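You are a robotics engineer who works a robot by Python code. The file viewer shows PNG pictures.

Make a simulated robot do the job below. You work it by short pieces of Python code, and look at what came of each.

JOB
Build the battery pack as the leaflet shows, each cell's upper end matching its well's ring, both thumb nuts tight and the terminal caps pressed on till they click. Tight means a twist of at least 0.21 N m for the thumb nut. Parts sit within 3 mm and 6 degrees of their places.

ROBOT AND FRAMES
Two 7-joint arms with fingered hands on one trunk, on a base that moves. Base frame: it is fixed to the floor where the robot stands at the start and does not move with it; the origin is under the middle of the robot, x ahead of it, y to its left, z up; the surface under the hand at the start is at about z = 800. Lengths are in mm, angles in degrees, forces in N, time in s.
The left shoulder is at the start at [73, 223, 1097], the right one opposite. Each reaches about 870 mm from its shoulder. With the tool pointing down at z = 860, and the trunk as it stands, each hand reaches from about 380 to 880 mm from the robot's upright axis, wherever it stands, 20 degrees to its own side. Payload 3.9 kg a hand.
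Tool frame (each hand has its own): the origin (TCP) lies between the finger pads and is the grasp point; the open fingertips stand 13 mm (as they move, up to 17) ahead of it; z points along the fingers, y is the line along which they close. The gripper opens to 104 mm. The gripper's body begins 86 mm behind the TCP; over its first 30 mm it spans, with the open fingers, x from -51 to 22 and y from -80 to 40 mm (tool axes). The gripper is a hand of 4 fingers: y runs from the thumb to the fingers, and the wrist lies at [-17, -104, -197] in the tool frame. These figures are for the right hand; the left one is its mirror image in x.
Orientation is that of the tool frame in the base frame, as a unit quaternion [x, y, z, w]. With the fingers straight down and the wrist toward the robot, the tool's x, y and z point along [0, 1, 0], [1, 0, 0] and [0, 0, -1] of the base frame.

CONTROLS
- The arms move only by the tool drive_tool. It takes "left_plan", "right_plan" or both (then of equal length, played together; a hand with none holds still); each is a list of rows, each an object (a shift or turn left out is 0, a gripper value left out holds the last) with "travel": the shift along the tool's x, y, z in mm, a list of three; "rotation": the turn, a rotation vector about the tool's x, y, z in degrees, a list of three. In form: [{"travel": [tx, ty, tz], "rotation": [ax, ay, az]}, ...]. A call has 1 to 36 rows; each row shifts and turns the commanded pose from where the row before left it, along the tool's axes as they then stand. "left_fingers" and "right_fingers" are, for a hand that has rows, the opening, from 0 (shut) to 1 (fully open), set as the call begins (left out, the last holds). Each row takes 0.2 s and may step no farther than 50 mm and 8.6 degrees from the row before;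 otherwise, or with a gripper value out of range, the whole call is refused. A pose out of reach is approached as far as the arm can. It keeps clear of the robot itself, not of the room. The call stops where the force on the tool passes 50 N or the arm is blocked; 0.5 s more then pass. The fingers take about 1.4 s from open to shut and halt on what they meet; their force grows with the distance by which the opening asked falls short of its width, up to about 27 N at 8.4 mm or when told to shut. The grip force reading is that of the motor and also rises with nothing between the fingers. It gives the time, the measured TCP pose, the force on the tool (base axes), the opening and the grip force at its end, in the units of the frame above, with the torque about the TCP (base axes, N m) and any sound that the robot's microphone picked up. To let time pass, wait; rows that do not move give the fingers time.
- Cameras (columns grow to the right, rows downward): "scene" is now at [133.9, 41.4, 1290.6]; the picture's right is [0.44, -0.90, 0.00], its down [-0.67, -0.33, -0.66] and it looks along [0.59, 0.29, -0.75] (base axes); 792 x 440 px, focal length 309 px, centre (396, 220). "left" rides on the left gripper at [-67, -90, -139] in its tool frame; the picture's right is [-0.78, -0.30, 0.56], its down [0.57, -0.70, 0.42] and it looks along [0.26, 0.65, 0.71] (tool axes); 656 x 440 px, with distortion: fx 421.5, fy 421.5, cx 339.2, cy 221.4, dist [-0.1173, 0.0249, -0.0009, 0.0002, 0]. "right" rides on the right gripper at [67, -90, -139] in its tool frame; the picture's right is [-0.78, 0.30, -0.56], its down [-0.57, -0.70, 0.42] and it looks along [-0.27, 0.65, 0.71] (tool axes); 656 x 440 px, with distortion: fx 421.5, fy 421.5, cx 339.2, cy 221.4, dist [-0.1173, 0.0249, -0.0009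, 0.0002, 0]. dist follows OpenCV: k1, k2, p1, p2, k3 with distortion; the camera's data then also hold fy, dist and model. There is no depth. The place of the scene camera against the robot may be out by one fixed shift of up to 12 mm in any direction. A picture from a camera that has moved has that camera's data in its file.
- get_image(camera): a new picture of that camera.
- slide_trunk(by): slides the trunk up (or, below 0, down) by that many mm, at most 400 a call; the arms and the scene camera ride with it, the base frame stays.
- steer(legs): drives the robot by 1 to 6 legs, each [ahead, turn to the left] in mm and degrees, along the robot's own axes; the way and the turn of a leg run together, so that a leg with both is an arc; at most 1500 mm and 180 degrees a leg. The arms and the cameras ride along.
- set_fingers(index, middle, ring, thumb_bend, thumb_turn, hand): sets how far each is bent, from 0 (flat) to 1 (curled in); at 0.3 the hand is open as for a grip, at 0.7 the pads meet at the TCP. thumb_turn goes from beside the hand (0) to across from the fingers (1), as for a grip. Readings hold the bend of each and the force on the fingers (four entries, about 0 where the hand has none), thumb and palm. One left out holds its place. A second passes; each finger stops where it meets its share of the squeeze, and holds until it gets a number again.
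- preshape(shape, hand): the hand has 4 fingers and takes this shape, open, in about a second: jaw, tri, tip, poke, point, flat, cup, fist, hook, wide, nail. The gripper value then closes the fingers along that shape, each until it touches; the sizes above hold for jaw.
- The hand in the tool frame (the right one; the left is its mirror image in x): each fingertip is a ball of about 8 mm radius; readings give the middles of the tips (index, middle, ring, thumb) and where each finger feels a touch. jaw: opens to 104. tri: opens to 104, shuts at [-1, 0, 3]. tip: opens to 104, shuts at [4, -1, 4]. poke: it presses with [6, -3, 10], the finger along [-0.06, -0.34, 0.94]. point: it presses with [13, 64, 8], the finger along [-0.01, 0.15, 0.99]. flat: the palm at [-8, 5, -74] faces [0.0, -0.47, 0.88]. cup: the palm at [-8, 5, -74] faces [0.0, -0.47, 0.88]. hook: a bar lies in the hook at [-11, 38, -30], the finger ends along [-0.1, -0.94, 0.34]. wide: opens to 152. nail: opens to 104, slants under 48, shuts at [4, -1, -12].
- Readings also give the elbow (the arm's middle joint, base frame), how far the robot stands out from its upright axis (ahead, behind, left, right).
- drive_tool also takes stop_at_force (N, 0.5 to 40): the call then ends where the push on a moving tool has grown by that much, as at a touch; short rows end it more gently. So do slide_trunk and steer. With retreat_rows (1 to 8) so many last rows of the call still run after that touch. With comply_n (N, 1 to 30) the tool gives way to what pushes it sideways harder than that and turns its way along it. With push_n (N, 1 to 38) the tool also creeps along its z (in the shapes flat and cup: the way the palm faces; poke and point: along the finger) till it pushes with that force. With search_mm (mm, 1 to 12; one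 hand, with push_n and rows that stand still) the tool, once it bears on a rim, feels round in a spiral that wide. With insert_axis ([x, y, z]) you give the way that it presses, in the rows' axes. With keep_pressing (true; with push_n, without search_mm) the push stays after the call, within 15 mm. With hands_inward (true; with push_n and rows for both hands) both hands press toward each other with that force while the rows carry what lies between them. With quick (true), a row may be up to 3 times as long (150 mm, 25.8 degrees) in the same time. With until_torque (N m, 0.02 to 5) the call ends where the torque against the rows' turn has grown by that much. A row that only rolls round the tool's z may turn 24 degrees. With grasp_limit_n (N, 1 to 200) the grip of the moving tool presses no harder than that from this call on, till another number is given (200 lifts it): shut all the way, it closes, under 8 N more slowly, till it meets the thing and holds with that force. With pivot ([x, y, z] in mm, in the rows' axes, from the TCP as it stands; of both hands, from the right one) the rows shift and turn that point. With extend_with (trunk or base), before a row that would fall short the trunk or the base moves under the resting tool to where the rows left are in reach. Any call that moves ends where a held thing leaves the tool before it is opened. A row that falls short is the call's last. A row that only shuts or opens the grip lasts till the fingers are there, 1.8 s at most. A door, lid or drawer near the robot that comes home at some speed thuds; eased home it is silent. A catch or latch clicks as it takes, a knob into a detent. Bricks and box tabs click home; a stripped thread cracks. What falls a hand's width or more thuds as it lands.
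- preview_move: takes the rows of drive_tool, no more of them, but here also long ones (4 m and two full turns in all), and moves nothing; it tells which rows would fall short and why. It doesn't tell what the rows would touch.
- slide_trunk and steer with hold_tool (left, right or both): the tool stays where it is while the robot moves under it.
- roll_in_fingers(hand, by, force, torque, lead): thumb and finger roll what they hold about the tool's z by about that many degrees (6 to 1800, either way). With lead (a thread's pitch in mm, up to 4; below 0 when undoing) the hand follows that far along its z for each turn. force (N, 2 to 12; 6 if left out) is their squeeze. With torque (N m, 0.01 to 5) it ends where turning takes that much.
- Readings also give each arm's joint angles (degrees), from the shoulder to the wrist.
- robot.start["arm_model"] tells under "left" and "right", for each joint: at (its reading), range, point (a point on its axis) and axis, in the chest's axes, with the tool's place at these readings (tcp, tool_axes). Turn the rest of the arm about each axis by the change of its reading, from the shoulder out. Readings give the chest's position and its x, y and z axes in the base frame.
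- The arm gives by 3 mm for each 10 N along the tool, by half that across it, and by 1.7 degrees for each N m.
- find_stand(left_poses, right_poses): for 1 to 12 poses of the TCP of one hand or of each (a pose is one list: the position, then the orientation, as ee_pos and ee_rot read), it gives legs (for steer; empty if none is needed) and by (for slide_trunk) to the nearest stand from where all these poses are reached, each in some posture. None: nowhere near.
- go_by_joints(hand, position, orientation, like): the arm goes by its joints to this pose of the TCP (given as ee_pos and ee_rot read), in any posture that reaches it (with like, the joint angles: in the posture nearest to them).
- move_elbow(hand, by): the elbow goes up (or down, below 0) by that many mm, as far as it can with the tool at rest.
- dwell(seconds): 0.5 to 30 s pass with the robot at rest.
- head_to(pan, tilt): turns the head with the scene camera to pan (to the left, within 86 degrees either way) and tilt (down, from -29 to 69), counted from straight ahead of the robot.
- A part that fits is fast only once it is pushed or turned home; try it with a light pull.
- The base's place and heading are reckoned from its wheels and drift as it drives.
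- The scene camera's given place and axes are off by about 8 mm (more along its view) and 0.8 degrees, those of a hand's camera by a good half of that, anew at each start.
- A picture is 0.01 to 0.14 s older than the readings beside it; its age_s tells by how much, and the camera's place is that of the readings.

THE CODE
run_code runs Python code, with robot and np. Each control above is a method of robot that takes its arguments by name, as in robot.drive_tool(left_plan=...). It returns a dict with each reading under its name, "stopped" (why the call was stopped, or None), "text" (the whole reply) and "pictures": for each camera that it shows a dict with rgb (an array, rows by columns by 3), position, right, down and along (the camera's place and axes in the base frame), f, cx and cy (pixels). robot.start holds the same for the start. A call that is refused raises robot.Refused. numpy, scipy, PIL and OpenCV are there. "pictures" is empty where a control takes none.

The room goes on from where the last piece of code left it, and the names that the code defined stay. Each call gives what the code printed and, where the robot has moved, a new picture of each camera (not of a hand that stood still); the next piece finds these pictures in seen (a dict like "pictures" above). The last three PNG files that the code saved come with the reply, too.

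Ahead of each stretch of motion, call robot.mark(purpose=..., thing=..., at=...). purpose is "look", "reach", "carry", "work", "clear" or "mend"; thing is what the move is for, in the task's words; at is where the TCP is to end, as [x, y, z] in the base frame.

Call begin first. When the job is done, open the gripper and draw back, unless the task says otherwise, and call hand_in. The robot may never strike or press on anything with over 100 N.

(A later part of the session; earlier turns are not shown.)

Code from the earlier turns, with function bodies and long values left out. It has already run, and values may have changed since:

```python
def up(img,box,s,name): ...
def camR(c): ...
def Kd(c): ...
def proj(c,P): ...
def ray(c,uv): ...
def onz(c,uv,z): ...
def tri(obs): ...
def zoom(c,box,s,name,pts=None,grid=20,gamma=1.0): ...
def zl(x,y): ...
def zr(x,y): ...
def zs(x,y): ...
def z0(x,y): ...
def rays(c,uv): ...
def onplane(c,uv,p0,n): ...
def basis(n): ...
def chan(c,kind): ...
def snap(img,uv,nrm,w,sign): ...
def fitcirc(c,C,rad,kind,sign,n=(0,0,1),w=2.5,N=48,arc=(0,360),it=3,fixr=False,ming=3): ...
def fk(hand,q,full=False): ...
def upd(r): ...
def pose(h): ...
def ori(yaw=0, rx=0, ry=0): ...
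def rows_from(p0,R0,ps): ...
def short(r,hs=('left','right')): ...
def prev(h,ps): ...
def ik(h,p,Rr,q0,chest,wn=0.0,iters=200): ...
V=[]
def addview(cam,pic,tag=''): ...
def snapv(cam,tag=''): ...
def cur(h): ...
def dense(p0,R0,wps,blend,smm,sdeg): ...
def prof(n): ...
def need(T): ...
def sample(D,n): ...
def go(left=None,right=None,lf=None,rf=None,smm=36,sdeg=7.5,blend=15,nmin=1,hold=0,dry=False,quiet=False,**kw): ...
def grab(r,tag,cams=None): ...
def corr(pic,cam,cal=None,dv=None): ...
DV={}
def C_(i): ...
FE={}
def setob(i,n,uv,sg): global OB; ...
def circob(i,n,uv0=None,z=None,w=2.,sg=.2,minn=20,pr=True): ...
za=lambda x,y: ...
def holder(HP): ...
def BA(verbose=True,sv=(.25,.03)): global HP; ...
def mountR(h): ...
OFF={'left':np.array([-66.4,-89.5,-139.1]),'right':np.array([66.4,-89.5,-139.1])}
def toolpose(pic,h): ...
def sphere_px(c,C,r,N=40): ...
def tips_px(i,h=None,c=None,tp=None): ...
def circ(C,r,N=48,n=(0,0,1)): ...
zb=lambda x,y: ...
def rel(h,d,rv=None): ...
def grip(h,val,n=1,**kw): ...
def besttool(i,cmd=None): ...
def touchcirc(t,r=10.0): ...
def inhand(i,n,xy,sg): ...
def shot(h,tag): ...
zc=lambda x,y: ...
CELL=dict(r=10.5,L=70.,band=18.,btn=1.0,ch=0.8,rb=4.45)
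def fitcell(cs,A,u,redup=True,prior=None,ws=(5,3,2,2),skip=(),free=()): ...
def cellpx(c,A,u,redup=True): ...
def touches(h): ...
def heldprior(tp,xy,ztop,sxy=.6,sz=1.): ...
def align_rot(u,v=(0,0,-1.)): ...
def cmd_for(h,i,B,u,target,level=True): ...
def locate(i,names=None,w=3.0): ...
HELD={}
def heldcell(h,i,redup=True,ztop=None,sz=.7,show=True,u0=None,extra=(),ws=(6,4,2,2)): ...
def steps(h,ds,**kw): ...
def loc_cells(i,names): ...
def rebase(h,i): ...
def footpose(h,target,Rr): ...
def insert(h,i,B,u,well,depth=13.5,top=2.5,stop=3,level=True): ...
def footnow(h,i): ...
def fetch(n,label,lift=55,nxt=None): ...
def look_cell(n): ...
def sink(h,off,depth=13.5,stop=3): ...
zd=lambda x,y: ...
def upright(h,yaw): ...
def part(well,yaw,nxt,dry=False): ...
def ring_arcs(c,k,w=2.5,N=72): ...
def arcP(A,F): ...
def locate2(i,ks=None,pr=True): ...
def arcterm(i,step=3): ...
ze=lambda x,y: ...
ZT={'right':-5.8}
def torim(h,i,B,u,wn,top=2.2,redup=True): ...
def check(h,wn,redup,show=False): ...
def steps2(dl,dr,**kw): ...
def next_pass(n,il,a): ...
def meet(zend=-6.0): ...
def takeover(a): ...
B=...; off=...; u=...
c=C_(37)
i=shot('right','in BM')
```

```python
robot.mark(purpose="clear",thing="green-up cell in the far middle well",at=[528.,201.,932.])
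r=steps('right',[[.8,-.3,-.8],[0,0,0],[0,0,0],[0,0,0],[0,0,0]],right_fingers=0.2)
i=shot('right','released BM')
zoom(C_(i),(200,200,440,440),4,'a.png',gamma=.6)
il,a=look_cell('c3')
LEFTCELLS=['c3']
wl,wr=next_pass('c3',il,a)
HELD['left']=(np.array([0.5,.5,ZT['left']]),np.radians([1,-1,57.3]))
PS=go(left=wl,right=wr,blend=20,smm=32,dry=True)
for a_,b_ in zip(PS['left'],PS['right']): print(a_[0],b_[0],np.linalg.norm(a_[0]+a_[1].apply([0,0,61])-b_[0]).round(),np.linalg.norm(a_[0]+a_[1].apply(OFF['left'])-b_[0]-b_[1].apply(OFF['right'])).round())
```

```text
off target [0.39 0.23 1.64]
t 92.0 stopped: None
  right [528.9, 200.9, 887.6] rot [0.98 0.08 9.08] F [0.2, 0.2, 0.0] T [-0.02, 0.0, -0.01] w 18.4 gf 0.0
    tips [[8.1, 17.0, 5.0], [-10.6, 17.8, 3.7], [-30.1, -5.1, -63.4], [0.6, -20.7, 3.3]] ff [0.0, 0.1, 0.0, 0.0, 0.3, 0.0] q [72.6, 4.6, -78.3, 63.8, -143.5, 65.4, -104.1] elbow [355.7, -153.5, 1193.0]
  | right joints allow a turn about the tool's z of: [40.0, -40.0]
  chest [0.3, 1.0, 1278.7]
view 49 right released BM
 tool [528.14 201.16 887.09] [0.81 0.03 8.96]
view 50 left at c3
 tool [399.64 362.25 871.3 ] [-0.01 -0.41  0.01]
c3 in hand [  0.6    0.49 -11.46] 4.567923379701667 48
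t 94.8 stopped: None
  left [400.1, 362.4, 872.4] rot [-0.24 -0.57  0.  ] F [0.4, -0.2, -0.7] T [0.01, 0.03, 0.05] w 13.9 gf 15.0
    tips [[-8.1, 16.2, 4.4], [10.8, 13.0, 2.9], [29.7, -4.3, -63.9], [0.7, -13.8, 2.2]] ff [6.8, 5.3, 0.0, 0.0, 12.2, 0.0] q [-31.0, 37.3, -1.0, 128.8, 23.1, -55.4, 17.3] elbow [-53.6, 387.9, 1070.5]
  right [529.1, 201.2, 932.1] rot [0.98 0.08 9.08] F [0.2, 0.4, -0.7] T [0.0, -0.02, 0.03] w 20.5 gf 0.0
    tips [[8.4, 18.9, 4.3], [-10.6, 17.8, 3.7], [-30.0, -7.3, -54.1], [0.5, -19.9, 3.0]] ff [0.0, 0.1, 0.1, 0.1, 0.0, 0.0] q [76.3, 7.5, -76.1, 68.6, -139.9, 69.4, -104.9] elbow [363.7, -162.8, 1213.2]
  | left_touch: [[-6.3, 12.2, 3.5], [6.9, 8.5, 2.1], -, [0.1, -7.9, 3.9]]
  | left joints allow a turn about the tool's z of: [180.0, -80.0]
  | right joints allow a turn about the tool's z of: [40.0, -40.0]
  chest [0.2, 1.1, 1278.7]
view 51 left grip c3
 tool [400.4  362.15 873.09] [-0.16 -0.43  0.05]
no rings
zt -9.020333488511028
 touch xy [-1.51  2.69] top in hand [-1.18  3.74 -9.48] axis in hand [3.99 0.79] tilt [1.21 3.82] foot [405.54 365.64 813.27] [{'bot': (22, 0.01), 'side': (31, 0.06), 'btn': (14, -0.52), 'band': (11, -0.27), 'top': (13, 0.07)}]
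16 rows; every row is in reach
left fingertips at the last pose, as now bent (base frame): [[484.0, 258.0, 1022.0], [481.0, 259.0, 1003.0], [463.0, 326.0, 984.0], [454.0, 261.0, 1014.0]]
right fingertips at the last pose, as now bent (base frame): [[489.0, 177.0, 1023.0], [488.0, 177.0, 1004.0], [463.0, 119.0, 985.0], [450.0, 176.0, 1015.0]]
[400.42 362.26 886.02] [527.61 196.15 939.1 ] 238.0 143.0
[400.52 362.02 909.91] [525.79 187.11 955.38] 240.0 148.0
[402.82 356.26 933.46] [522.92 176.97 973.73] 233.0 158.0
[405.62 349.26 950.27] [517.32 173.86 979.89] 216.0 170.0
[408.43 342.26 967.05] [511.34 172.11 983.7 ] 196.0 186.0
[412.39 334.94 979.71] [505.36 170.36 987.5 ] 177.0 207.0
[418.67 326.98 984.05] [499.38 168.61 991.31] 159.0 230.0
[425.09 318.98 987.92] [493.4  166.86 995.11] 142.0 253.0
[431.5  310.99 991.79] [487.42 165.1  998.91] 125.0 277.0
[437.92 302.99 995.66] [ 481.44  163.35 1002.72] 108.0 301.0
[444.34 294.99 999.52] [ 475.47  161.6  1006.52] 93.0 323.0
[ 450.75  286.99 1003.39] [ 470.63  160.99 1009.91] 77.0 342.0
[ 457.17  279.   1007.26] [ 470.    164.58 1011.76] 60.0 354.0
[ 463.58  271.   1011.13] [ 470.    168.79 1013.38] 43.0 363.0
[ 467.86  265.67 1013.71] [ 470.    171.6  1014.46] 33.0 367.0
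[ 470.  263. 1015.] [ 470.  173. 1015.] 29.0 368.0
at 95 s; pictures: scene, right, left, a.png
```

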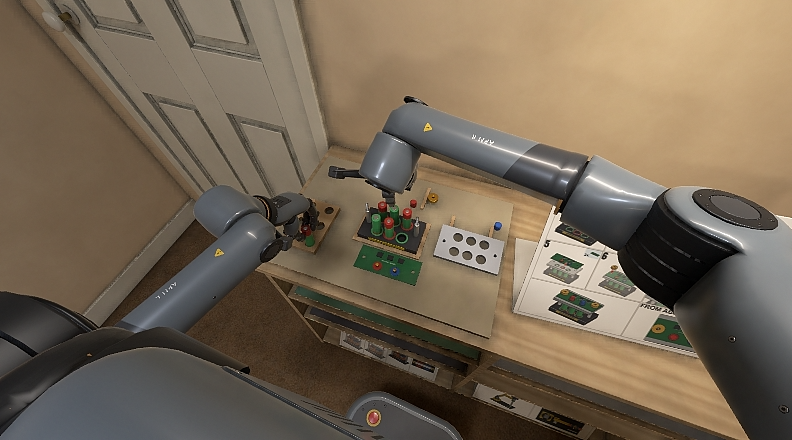

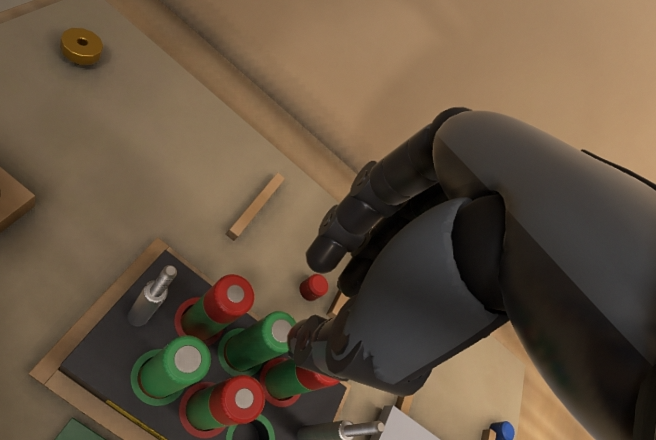

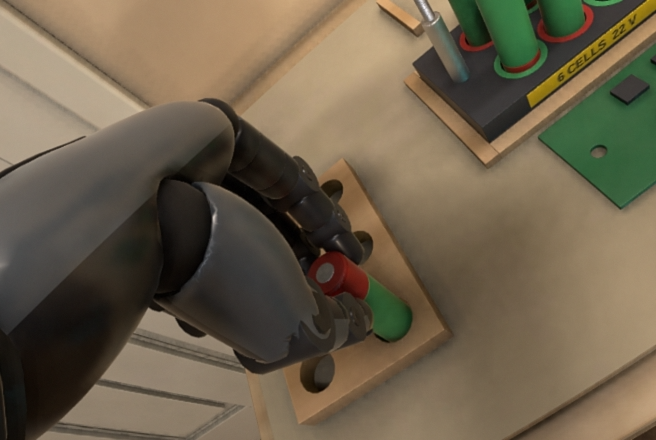

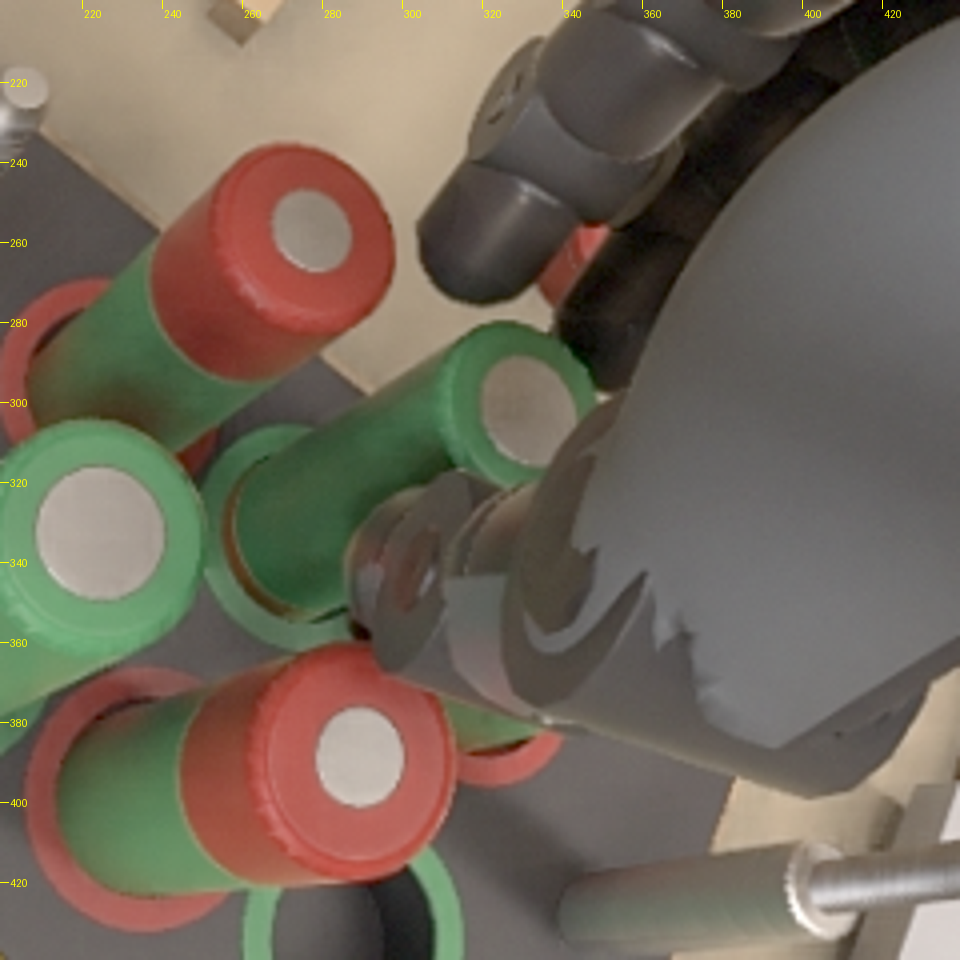

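```python
HELD['left']=(np.array([-1,3.5,ZT['left']]),np.radians([1.5,-3,57.3]))
robot.mark(purpose="carry",thing="cell to the right hand, to turn it green end up",at=[470.,263.,1015.])
r=go(left=wl,right=wr,rf=0.38,blend=20,smm=32,hold=1)
i,a,u=meet(-5.0)
```

```text
left 16 rows; off target [-1.6 -1.  -1. ] [-0.23 -0.46 -0.23]
right 16 rows; off target [-0.5  0.1  1.3] [-0.11 -0.    0.11]
t 98.4 stopped: None
  left [468.4, 262.0, 1014.0] rot [-90.23  -0.46  -0.23] F [0.0, -0.2, -1.2] T [0.0, 0.01, 0.02] w 14.1 gf 14.6
    tips [[-8.1, 16.2, 4.4], [10.4, 11.9, 3.6], [29.7, -4.3, -63.9], [0.2, -13.4, 2.0]] ff [7.7, 6.9, 0.0, 0.0, 12.5, 0.0] q [-12.0, 21.5, 21.9, 106.1, 111.2, -70.6, 12.1] elbow [33.8, 338.8, 1014.5]
  right [469.5, 173.1, 1016.3] rot [89.89  0.    0.11] F [1.3, -0.3, -0.5] T [0.03, 0.05, 0.0] w 37.1 gf 0.0
    tips [[9.0, 27.5, 4.2], [-10.7, 28.1, 3.8], [-30.0, -7.3, -54.1], [0.8, -28.7, 3.0]] ff [0.0, 0.0, 0.0, 0.1, 0.0, 0.0] q [20.6, 26.5, -48.9, 99.4, -165.0, 1.8, -72.3] elbow [195.8, -324.5, 1033.7]
  | left_touch: [[-6.2, 12.3, 3.7], [7.0, 9.1, 3.1], -, [-0.3, -7.8, 2.8]]
  | left joints allow a turn about the tool's z of: [90.0, -160.0]
  | right joints allow a turn about the tool's z of: [260.0, -130.0]
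  chest [0.4, 1.0, 1277.9]
view 52 left meet
 tool [ 469.11  262.26 1014.73] [-90.17  -0.28  -0.4 ]
view 53 right meet
 tool [ 469.93  173.45 1016.04] [89.82  0.26  0.01]
 touch xy [-1.22  2.9 ] top in hand [-1.26  4.38 -9.09] axis in hand [ 3.35 -2.85] tilt [ -2.9  -57.13] foot [ 469.98  202.05 1012.12] [{'bot': (22, -0.01), 'side': (34, 0.18), 'btn': (14, -0.01), 'band': (11, -0.12), 'top': (13, -0.16)}]
end by right camera [ 468.27  202.07 1013.38] 5.930819174250595 45 by left [ 469.98  202.05 1012.12]
right 5 rows; off target [0.36 1.44 0.42] [-0.11  0.29  0.05]
view 54 right around end
 tool [ 470.71  206.73 1013.71] [93.17 -2.1  -2.55]
end in right hand [ 0.13 -2.21 -4.8 ] 5.946428365769939 48
at 100 s; pictures: scene, right, left, a.png
```

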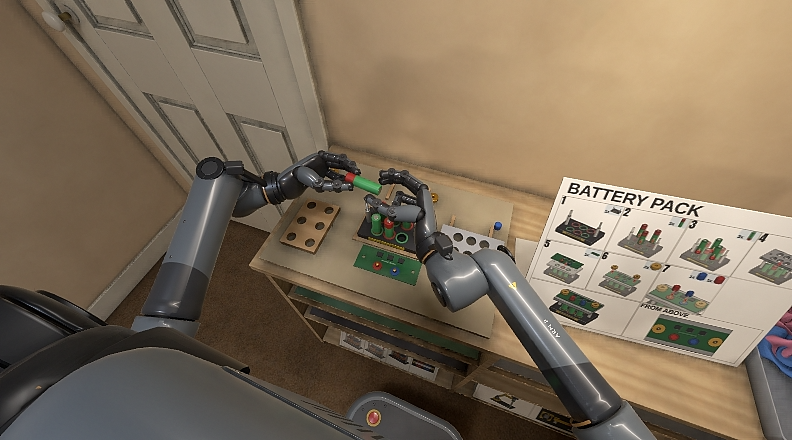

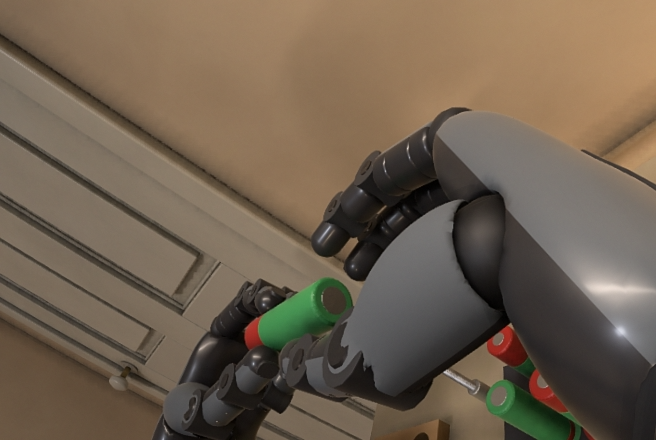

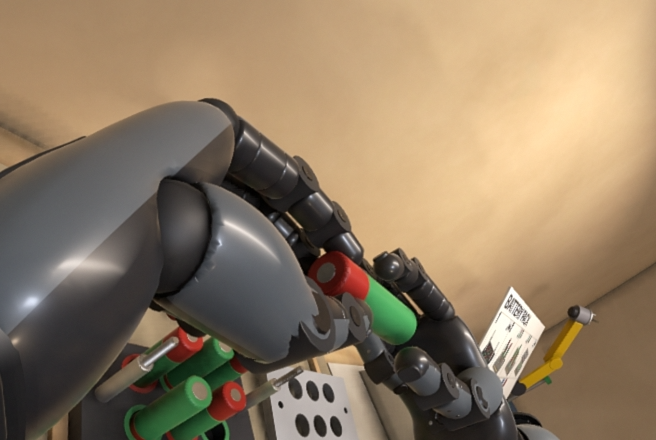

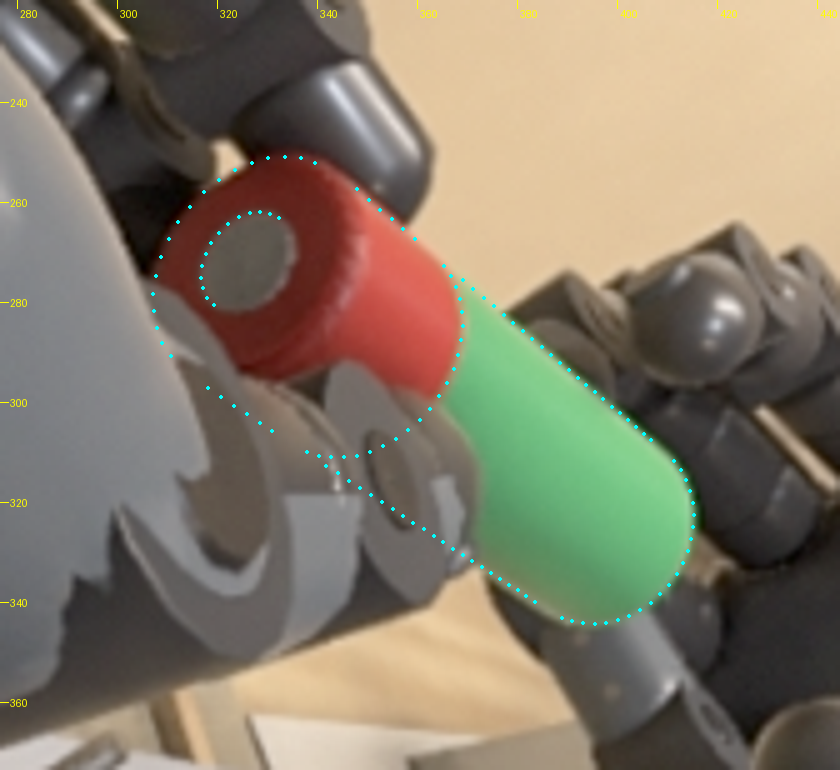

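```python
def nxt_park(pl,Rl): return [(pl+[0,45,0],Rl),(np.array([440,380,950.]),ori(rx=-45))]
a=a.copy(); a[2]=-4.3
takeover(a)
r=part('wFR',6,None)
i=shot('right','hover FR'); locate2(i); il=shot('left','park'); locate2(il)
B,u=heldcell('right',i,redup=False,ztop=ZT['right'],sz=.1); print('foot - well',B-FE['wFR'])
```

```text
off target [0.26 1.44 0.22]
t 103.2 stopped: None
  right [470.9, 207.9, 1013.4] rot [93.09  0.31 -2.97] F [-1.1, 1.3, 0.6] T [0.0, 0.03, -0.02] w 12.3 gf 11.0
    tips [[8.7, 10.7, 4.5], [-10.7, 9.1, 4.0], [-30.1, -4.5, -65.1], [-0.1, -18.9, 3.0]] ff [4.8, 5.1, 0.0, 0.0, 10.0, 0.0] q [15.8, 15.8, -46.3, 93.3, -165.0, -0.4, -80.6] elbow [172.7, -276.9, 1008.6]
  | left_touch: [[-6.6, 12.2, 3.2], [7.4, 9.4, 3.9], -, [0.8, -7.7, 3.5]]
  | right_touch: [[4.3, 7.5, 3.0], [-7.8, 5.4, 3.8], -, [-0.1, -13.2, 3.2]]
  | right joints allow a turn about the tool's z of: [200.0, -130.0]
  chest [0.3, 1.0, 1277.9]
t 104.8 stopped: None
  left [468.4, 262.4, 1013.6] rot [-90.23  -0.46   0.  ] F [-0.9, -0.1, 0.1] T [-0.02, 0.02, 0.01] w 35.4 gf 0.1
    tips [[-9.2, 25.7, 3.9], [11.5, 24.8, 3.9], [29.7, -7.2, -53.4], [-0.3, -26.3, 3.2]] ff [0.0, 0.0, 0.0, 0.0, 0.0, 0.1] q [-12.0, 21.5, 21.9, 106.0, 111.2, -70.6, 12.1] elbow [33.8, 338.8, 1014.5]
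  | right_touch: [[4.9, 7.0, 2.5], [-7.9, 4.3, 3.9], -, [-0.6, -13.4, 3.0]]
  | left joints allow a turn about the tool's z of: [90.0, -160.0]
  chest [0.3, 1.0, 1277.9]
view 55 right holds
 tool [ 470.68  206.61 1013.52] [93.1  -2.09 -2.56]
 touch xy [-0.06 -2.51] top in hand [ 0.88 -1.36 -4.28] axis in hand [-2.25 -0.26] tilt [ 2.68 57.23] foot [ 472.36  271.77 1015.22] [{'disc': (14, 0.09), 'bot': (22, -0.04), 'side': (26, 0.03), 'band': (22, 0.08), 'top': (12, 0.43)}]
left 18 rows; off target [-0.7  0.1 -1.7] [-0.26 -0.09 -0.22]
right 18 rows; off target [-1.58 -0.29 -1.  ] [ 0.01 -0.02 -0.  ]
t 108.9 stopped: None
  left [439.3, 380.1, 948.3] rot [-45.26  -0.09  -0.22] F [0.0, -0.6, 0.7] T [0.01, -0.04, 0.02] w 35.4 gf 0.1
    tips [[-9.2, 25.7, 3.9], [11.5, 24.8, 3.9], [29.7, -7.2, -53.4], [-0.3, -26.3, 3.2]] ff [0.0, 0.1, 0.0, 0.0, 0.1, 0.0] q [-18.3, 37.2, 24.1, 110.5, 88.2, -69.8, 2.2] elbow [4.8, 404.8, 1058.1]
  right [491.5, 165.3, 904.2] rot [ 2.26 -0.28  5.99] F [0.4, -0.1, -0.6] T [-0.01, -0.02, -0.01] w 10.9 gf 15.1
    tips [[8.7, 10.7, 4.5], [-10.7, 9.1, 4.0], [-30.1, -4.5, -65.1], [0.4, -17.7, 3.3]] ff [7.4, 7.9, 0.0, 0.0, 14.1, 0.0] q [68.2, 13.7, -75.6, 82.5, -148.1, 74.8, -97.6] elbow [356.9, -203.4, 1179.7]
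  | right_touch: [[4.4, 6.9, 4.0], [-7.7, 4.9, 5.2], -, [-0.4, -11.3, 3.2]]
  | left joints allow a turn about the tool's z of: [160.0, -170.0]
  | right joints allow a turn about the tool's z of: [70.0, -50.0]
  chest [1.1, -0.1, 1275.3]
view 56 right hover FR
 tool [491.85 165.64 904.72] [ 2.26 -0.18  5.86]
 arcs {'BL': 12, 'BM': 15, 'BR': 29, 'FL': 54, 'FM': 49, 'FR': 68} dv [-0.05 -0.08  1.04 -0.02 -0.03  0.01] med 0.17
view 57 left park
 tool [440.06 380.05 949.1 ] [-45.2   -0.1   -0.15]
 arcs {'BL': 53, 'BM': 11, 'BR': 0, 'FL': 63, 'FM': 25, 'FR': 48} dv [-0.61 -0.08 -0.46  0.02  0.05 -0.03] med 0.08
 touch xy [-0.33 -1.62] top in hand [ 1.07 -1.31 -4.26] axis in hand [-1.94 -0.34] tilt [-0.08  0.3 ] foot [490.28 166.69 840.55] [{'disc': (11, -0.27), 'bot': (22, -0.07), 'side': (26, 0.44), 'band': (22, 0.17), 'top': (11, 0.41)}]
foot - well [-1.36  0.54  8.55]
at 109 s; pictures: scene, right, left, a.png
```

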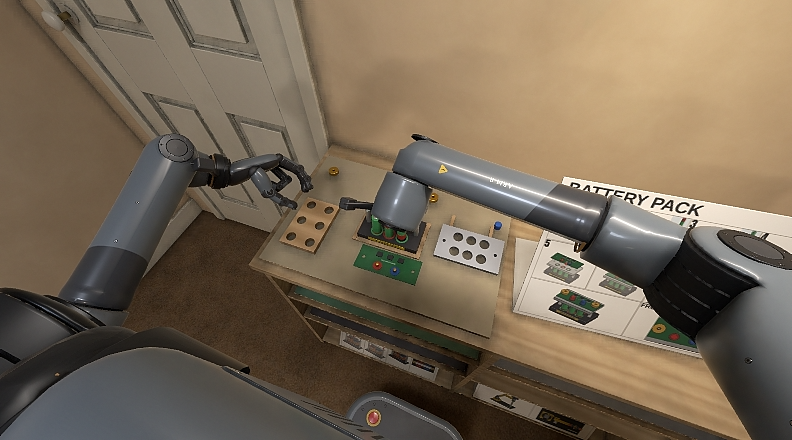

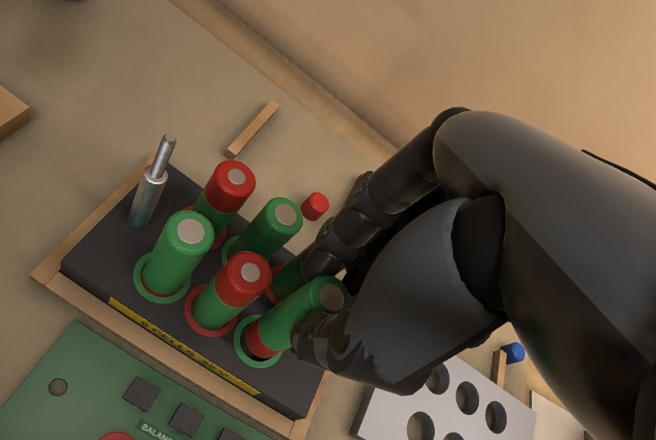

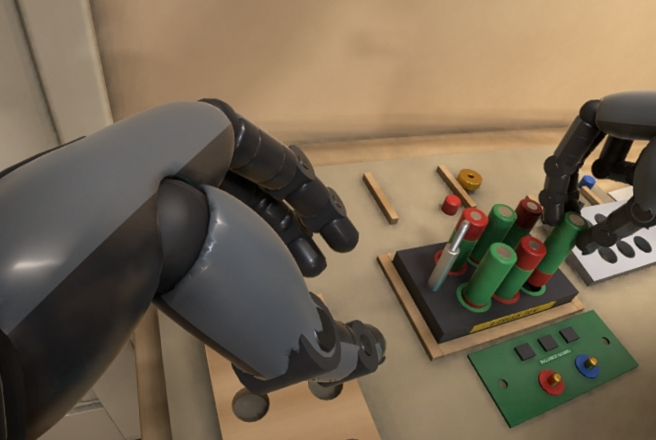

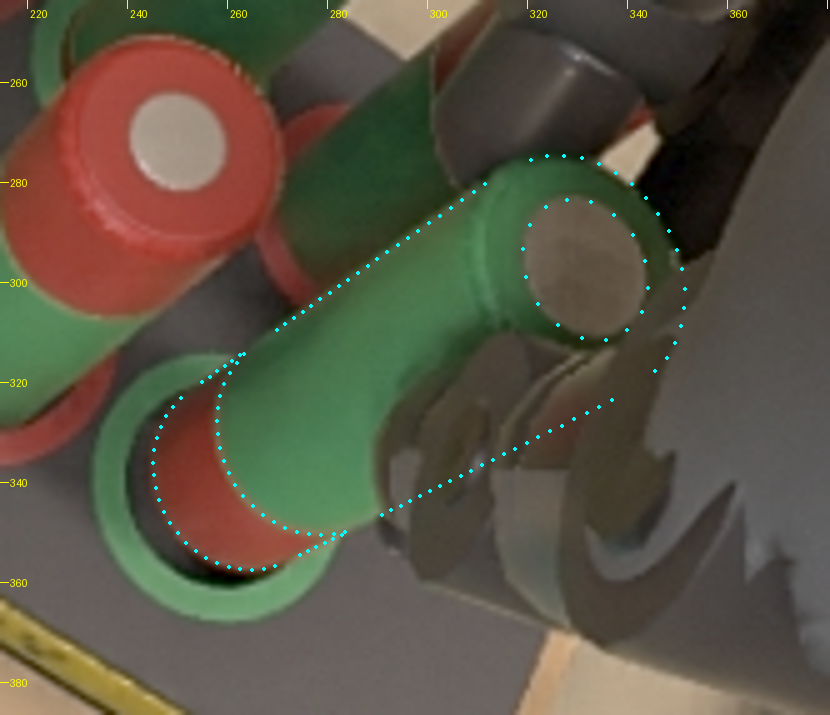

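```python
f=fitcirc(C_(il),B-u*CELL['L'],6.,'gr',1,n=u,w=3); g_=fitcirc(C_(i),B-u*CELL['L'],6.,'gr',1,n=u,w=3)
T_,e=tri([(C_(il),f['uv']),(C_(i),g_['uv'])]); print('top by stereo',T_,e,'by fit',B-u*CELL['L'])
zs_=V[i]['tp'][1].inv().apply(T_-V[i]['tp'][0]-DV[i][:3])[2]; print(zs_)
if abs(zs_-ZT['right'])<2.5: ZT['right']=(zs_+ZT['right'])/2
B,u=heldcell('right',i,redup=False,ztop=ZT['right'],sz=.1,show=False)
i,B,u,off=torim('right',i,B,u,'wFR',redup=False)
if np.hypot(*off[:2])<1.3:
    r=sink('right',off*[.8,.8,1],depth=8.5)
    i=shot('right','in FR'); locate2(i); print(footnow('right',i)-FE['wFR'])
```

```text
top by stereo [491.39 166.21 908.94] [array([-0. , -0.1]), array([-0.1,  0.1])] by fit [490.38 166.33 910.05]
-3.151885435842594
 touch xy [-0.33 -1.62] top in hand [ 0.87 -0.93 -3.7 ] axis in hand [-1.89 -0.5 ] tilt [-0.24  0.34] foot [490.49 166.59 839.99] [{'disc': (11, -0.26), 'bot': (22, -0.06), 'side': (26, 0.39), 'band': (22, 0.13), 'top': (11, 0.3)}]
right 3 rows; off target [ 0.24 -0.15 -0.13] [-0.05  0.12 -0.16]
view 58 right rim wFR
 tool [494.36 165.64 899.69] [ 1.73 -0.33  5.88]
 arcs {'BL': 11, 'BM': 18, 'BR': 22, 'FL': 55, 'FM': 52, 'FR': 73} dv [-0.01  0.12  1.02 -0.01 -0.02  0.01] med 0.18
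 touch xy [ 0.38 -1.93] top in hand [ 0.99 -1.01 -3.71] axis in hand [-2.03 -0.42] tilt [ 0.03 -0.32] foot [493.27 166.15 834.94] [{'disc': (11, -0.14), 'bot': (22, -0.05), 'side': (26, 0.34), 'band': (22, 0.1), 'top': (12, 0.42)}]
foot - well [ 1.63 -0.    2.93]
at 110 s; pictures: scene, right
```

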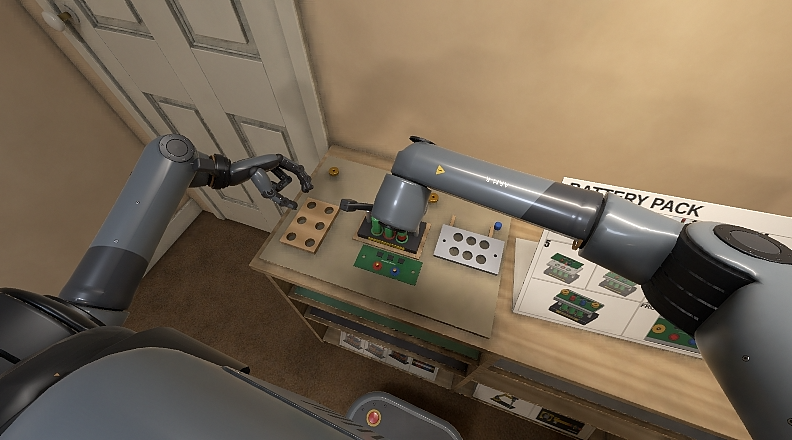

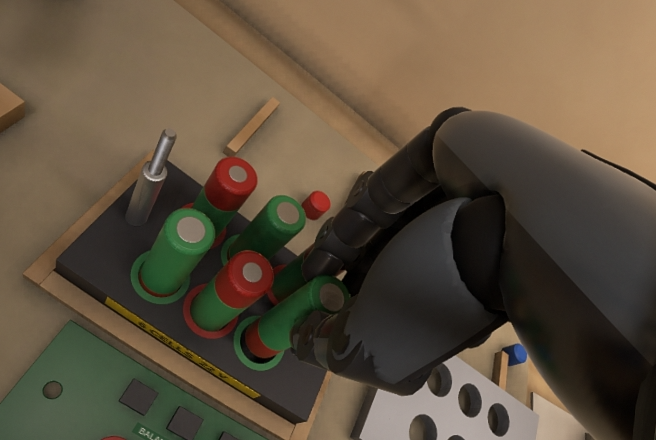

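```python
r=steps('right',[[-1.6,0,-.8],[0,0,0]])
i,B,u,off=check('right','wFR',False)
if np.hypot(*off[:2])<1.2:
    r=sink('right',off*[.8,.8,1],depth=8.5)
    i=shot('right','in FR'); locate2(i); print(footnow('right',i)-FE['wFR'])
```

```text
off target [ 1.04  0.65 -0.83]
t 110.3 stopped: None
  right [493.4, 166.2, 897.8] rot [ 1.85 -0.34  5.83] F [0.0, -0.8, -0.8] T [-0.03, -0.01, 0.01] w 10.9 gf 14.6
    tips [[8.7, 10.7, 4.5], [-10.7, 9.1, 4.0], [-30.1, -4.5, -65.1], [0.4, -17.7, 3.3]] ff [7.5, 7.9, 0.0, 0.1, 14.0, 0.0] q [69.2, 13.0, -77.4, 81.0, -147.5, 73.8, -96.6] elbow [358.8, -199.4, 1184.6]
  | right_touch: [[5.1, 6.3, 4.3], [-8.0, 4.6, 5.5], -, [-0.7, -11.8, 3.6]]
  | right joints allow a turn about the tool's z of: [60.0, -50.0]
  chest [0.6, 0.4, 1276.9]
view 59 right rim wFR
 tool [493.33 166.53 898.48] [ 1.74 -0.31  5.85]
 arcs {'BL': 10, 'BM': 20, 'BR': 26, 'FL': 56, 'FM': 53, 'FR': 60} dv [-0.08 -0.22  0.95 -0.02 -0.02  0.  ] med 0.17
 touch xy [-0.48 -1.9 ] top in hand [ 1.03 -0.88 -3.71] axis in hand [-2.07 -0.59] tilt [-0.16 -0.37] foot [492.06 166.67 833.66] [{'disc': (11, -0.11), 'bot': (22, -0.08), 'side': (26, 0.03), 'band': (22, 0.11), 'top': (12, 0.25)}]
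foot - well [0.42 0.52 1.65]
off target [-0.62  0.47 -0.78]
t 112.2 stopped: None
  right [491.4, 165.6, 887.7] rot [ 1.85 -0.34  5.99] F [1.2, 1.3, 0.4] T [0.02, -0.03, 0.0] w 10.9 gf 14.7
    tips [[8.7, 10.7, 4.5], [-10.7, 9.1, 4.0], [-30.1, -4.5, -65.1], [0.4, -17.7, 3.3]] ff [7.7, 8.2, 0.0, 0.0, 13.8, 0.0] q [68.6, 12.6, -78.2, 80.5, -148.3, 73.1, -96.0] elbow [356.7, -199.1, 1181.5]
  | right_touch: [[4.4, 7.3, 3.7], [-7.2, 5.2, 6.2], -, [-0.2, -11.5, 3.0]]
  | right joints allow a turn about the tool's z of: [60.0, -50.0]
  chest [0.8, 0.3, 1277.0]
view 60 right in FR
 tool [491.35 165.86 888.49] [ 1.8  -0.34  5.87]
 arcs {'BL': 8, 'BM': 17, 'BR': 22, 'FL': 53, 'FM': 55, 'FR': 46} dv [-0.25 -0.22  1.02 -0.01 -0.02 -0.01] med 0.15
[-1.7  -0.08 -8.27]
at 112 s; pictures: scene, right
```

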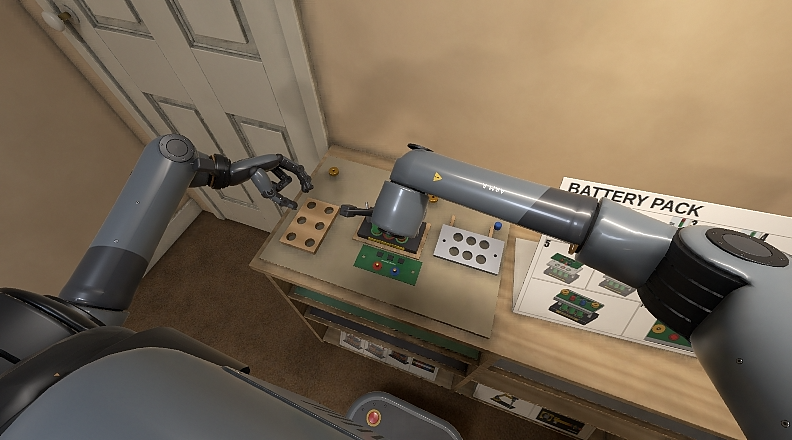

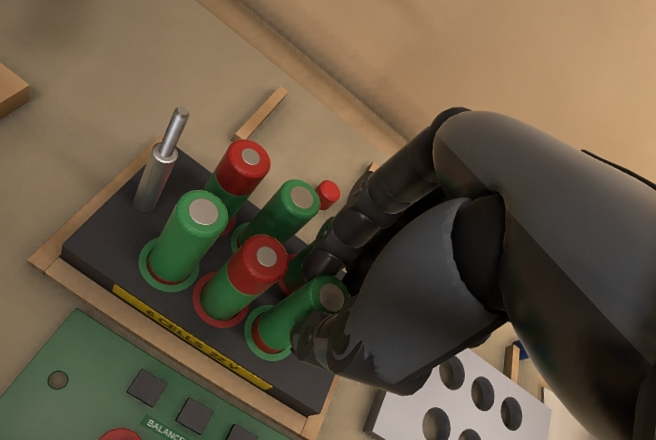

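```python
robot.mark(purpose="clear",thing="green-up cell in the near right well",at=[492.,166.,935.])
r=steps('right',[[0,0,-.5],[0,0,0],[0,0,0],[0,0,0],[0,0,0]],right_fingers=0.2)
i=shot('right','released FR'); il=shot('left','six cells')
zoom(C_(il),(370,150,656,440),4,'a.png',gamma=.7)
for j,box,nm in((19,(480,0,656,250),'b.png'),(15,(470,0,656,340),'c.png')): zoom(C_(j),box,4,nm,gamma=.7)
```

```text
off target [ 0.58 -0.63  0.22]
t 114.2 stopped: None
  right [492.6, 164.5, 888.2] rot [ 1.85 -0.34  5.83] F [-1.3, -0.6, 0.5] T [0.01, 0.01, -0.02] w 17.7 gf 0.0
    tips [[8.4, 17.2, 4.2], [-10.9, 13.1, 4.2], [-30.1, -4.5, -65.1], [0.0, -21.2, 3.1]] ff [0.0, 0.1, 0.0, 0.0, 0.0, 0.0] q [68.5, 12.7, -78.3, 80.4, -148.2, 72.9, -96.1] elbow [358.2, -198.4, 1178.2]
  | right joints allow a turn about the tool's z of: [60.0, -50.0]
  chest [0.5, 0.2, 1276.9]
view 61 right released FR
 tool [492.23 165.2  888.09] [ 1.7  -0.22  5.8 ]
view 62 left six cells
 tool [440.03 380.06 949.22] [-45.24  -0.11  -0.18]
at 114 s; pictures: scene, right, a.png, b.png, c.png
```

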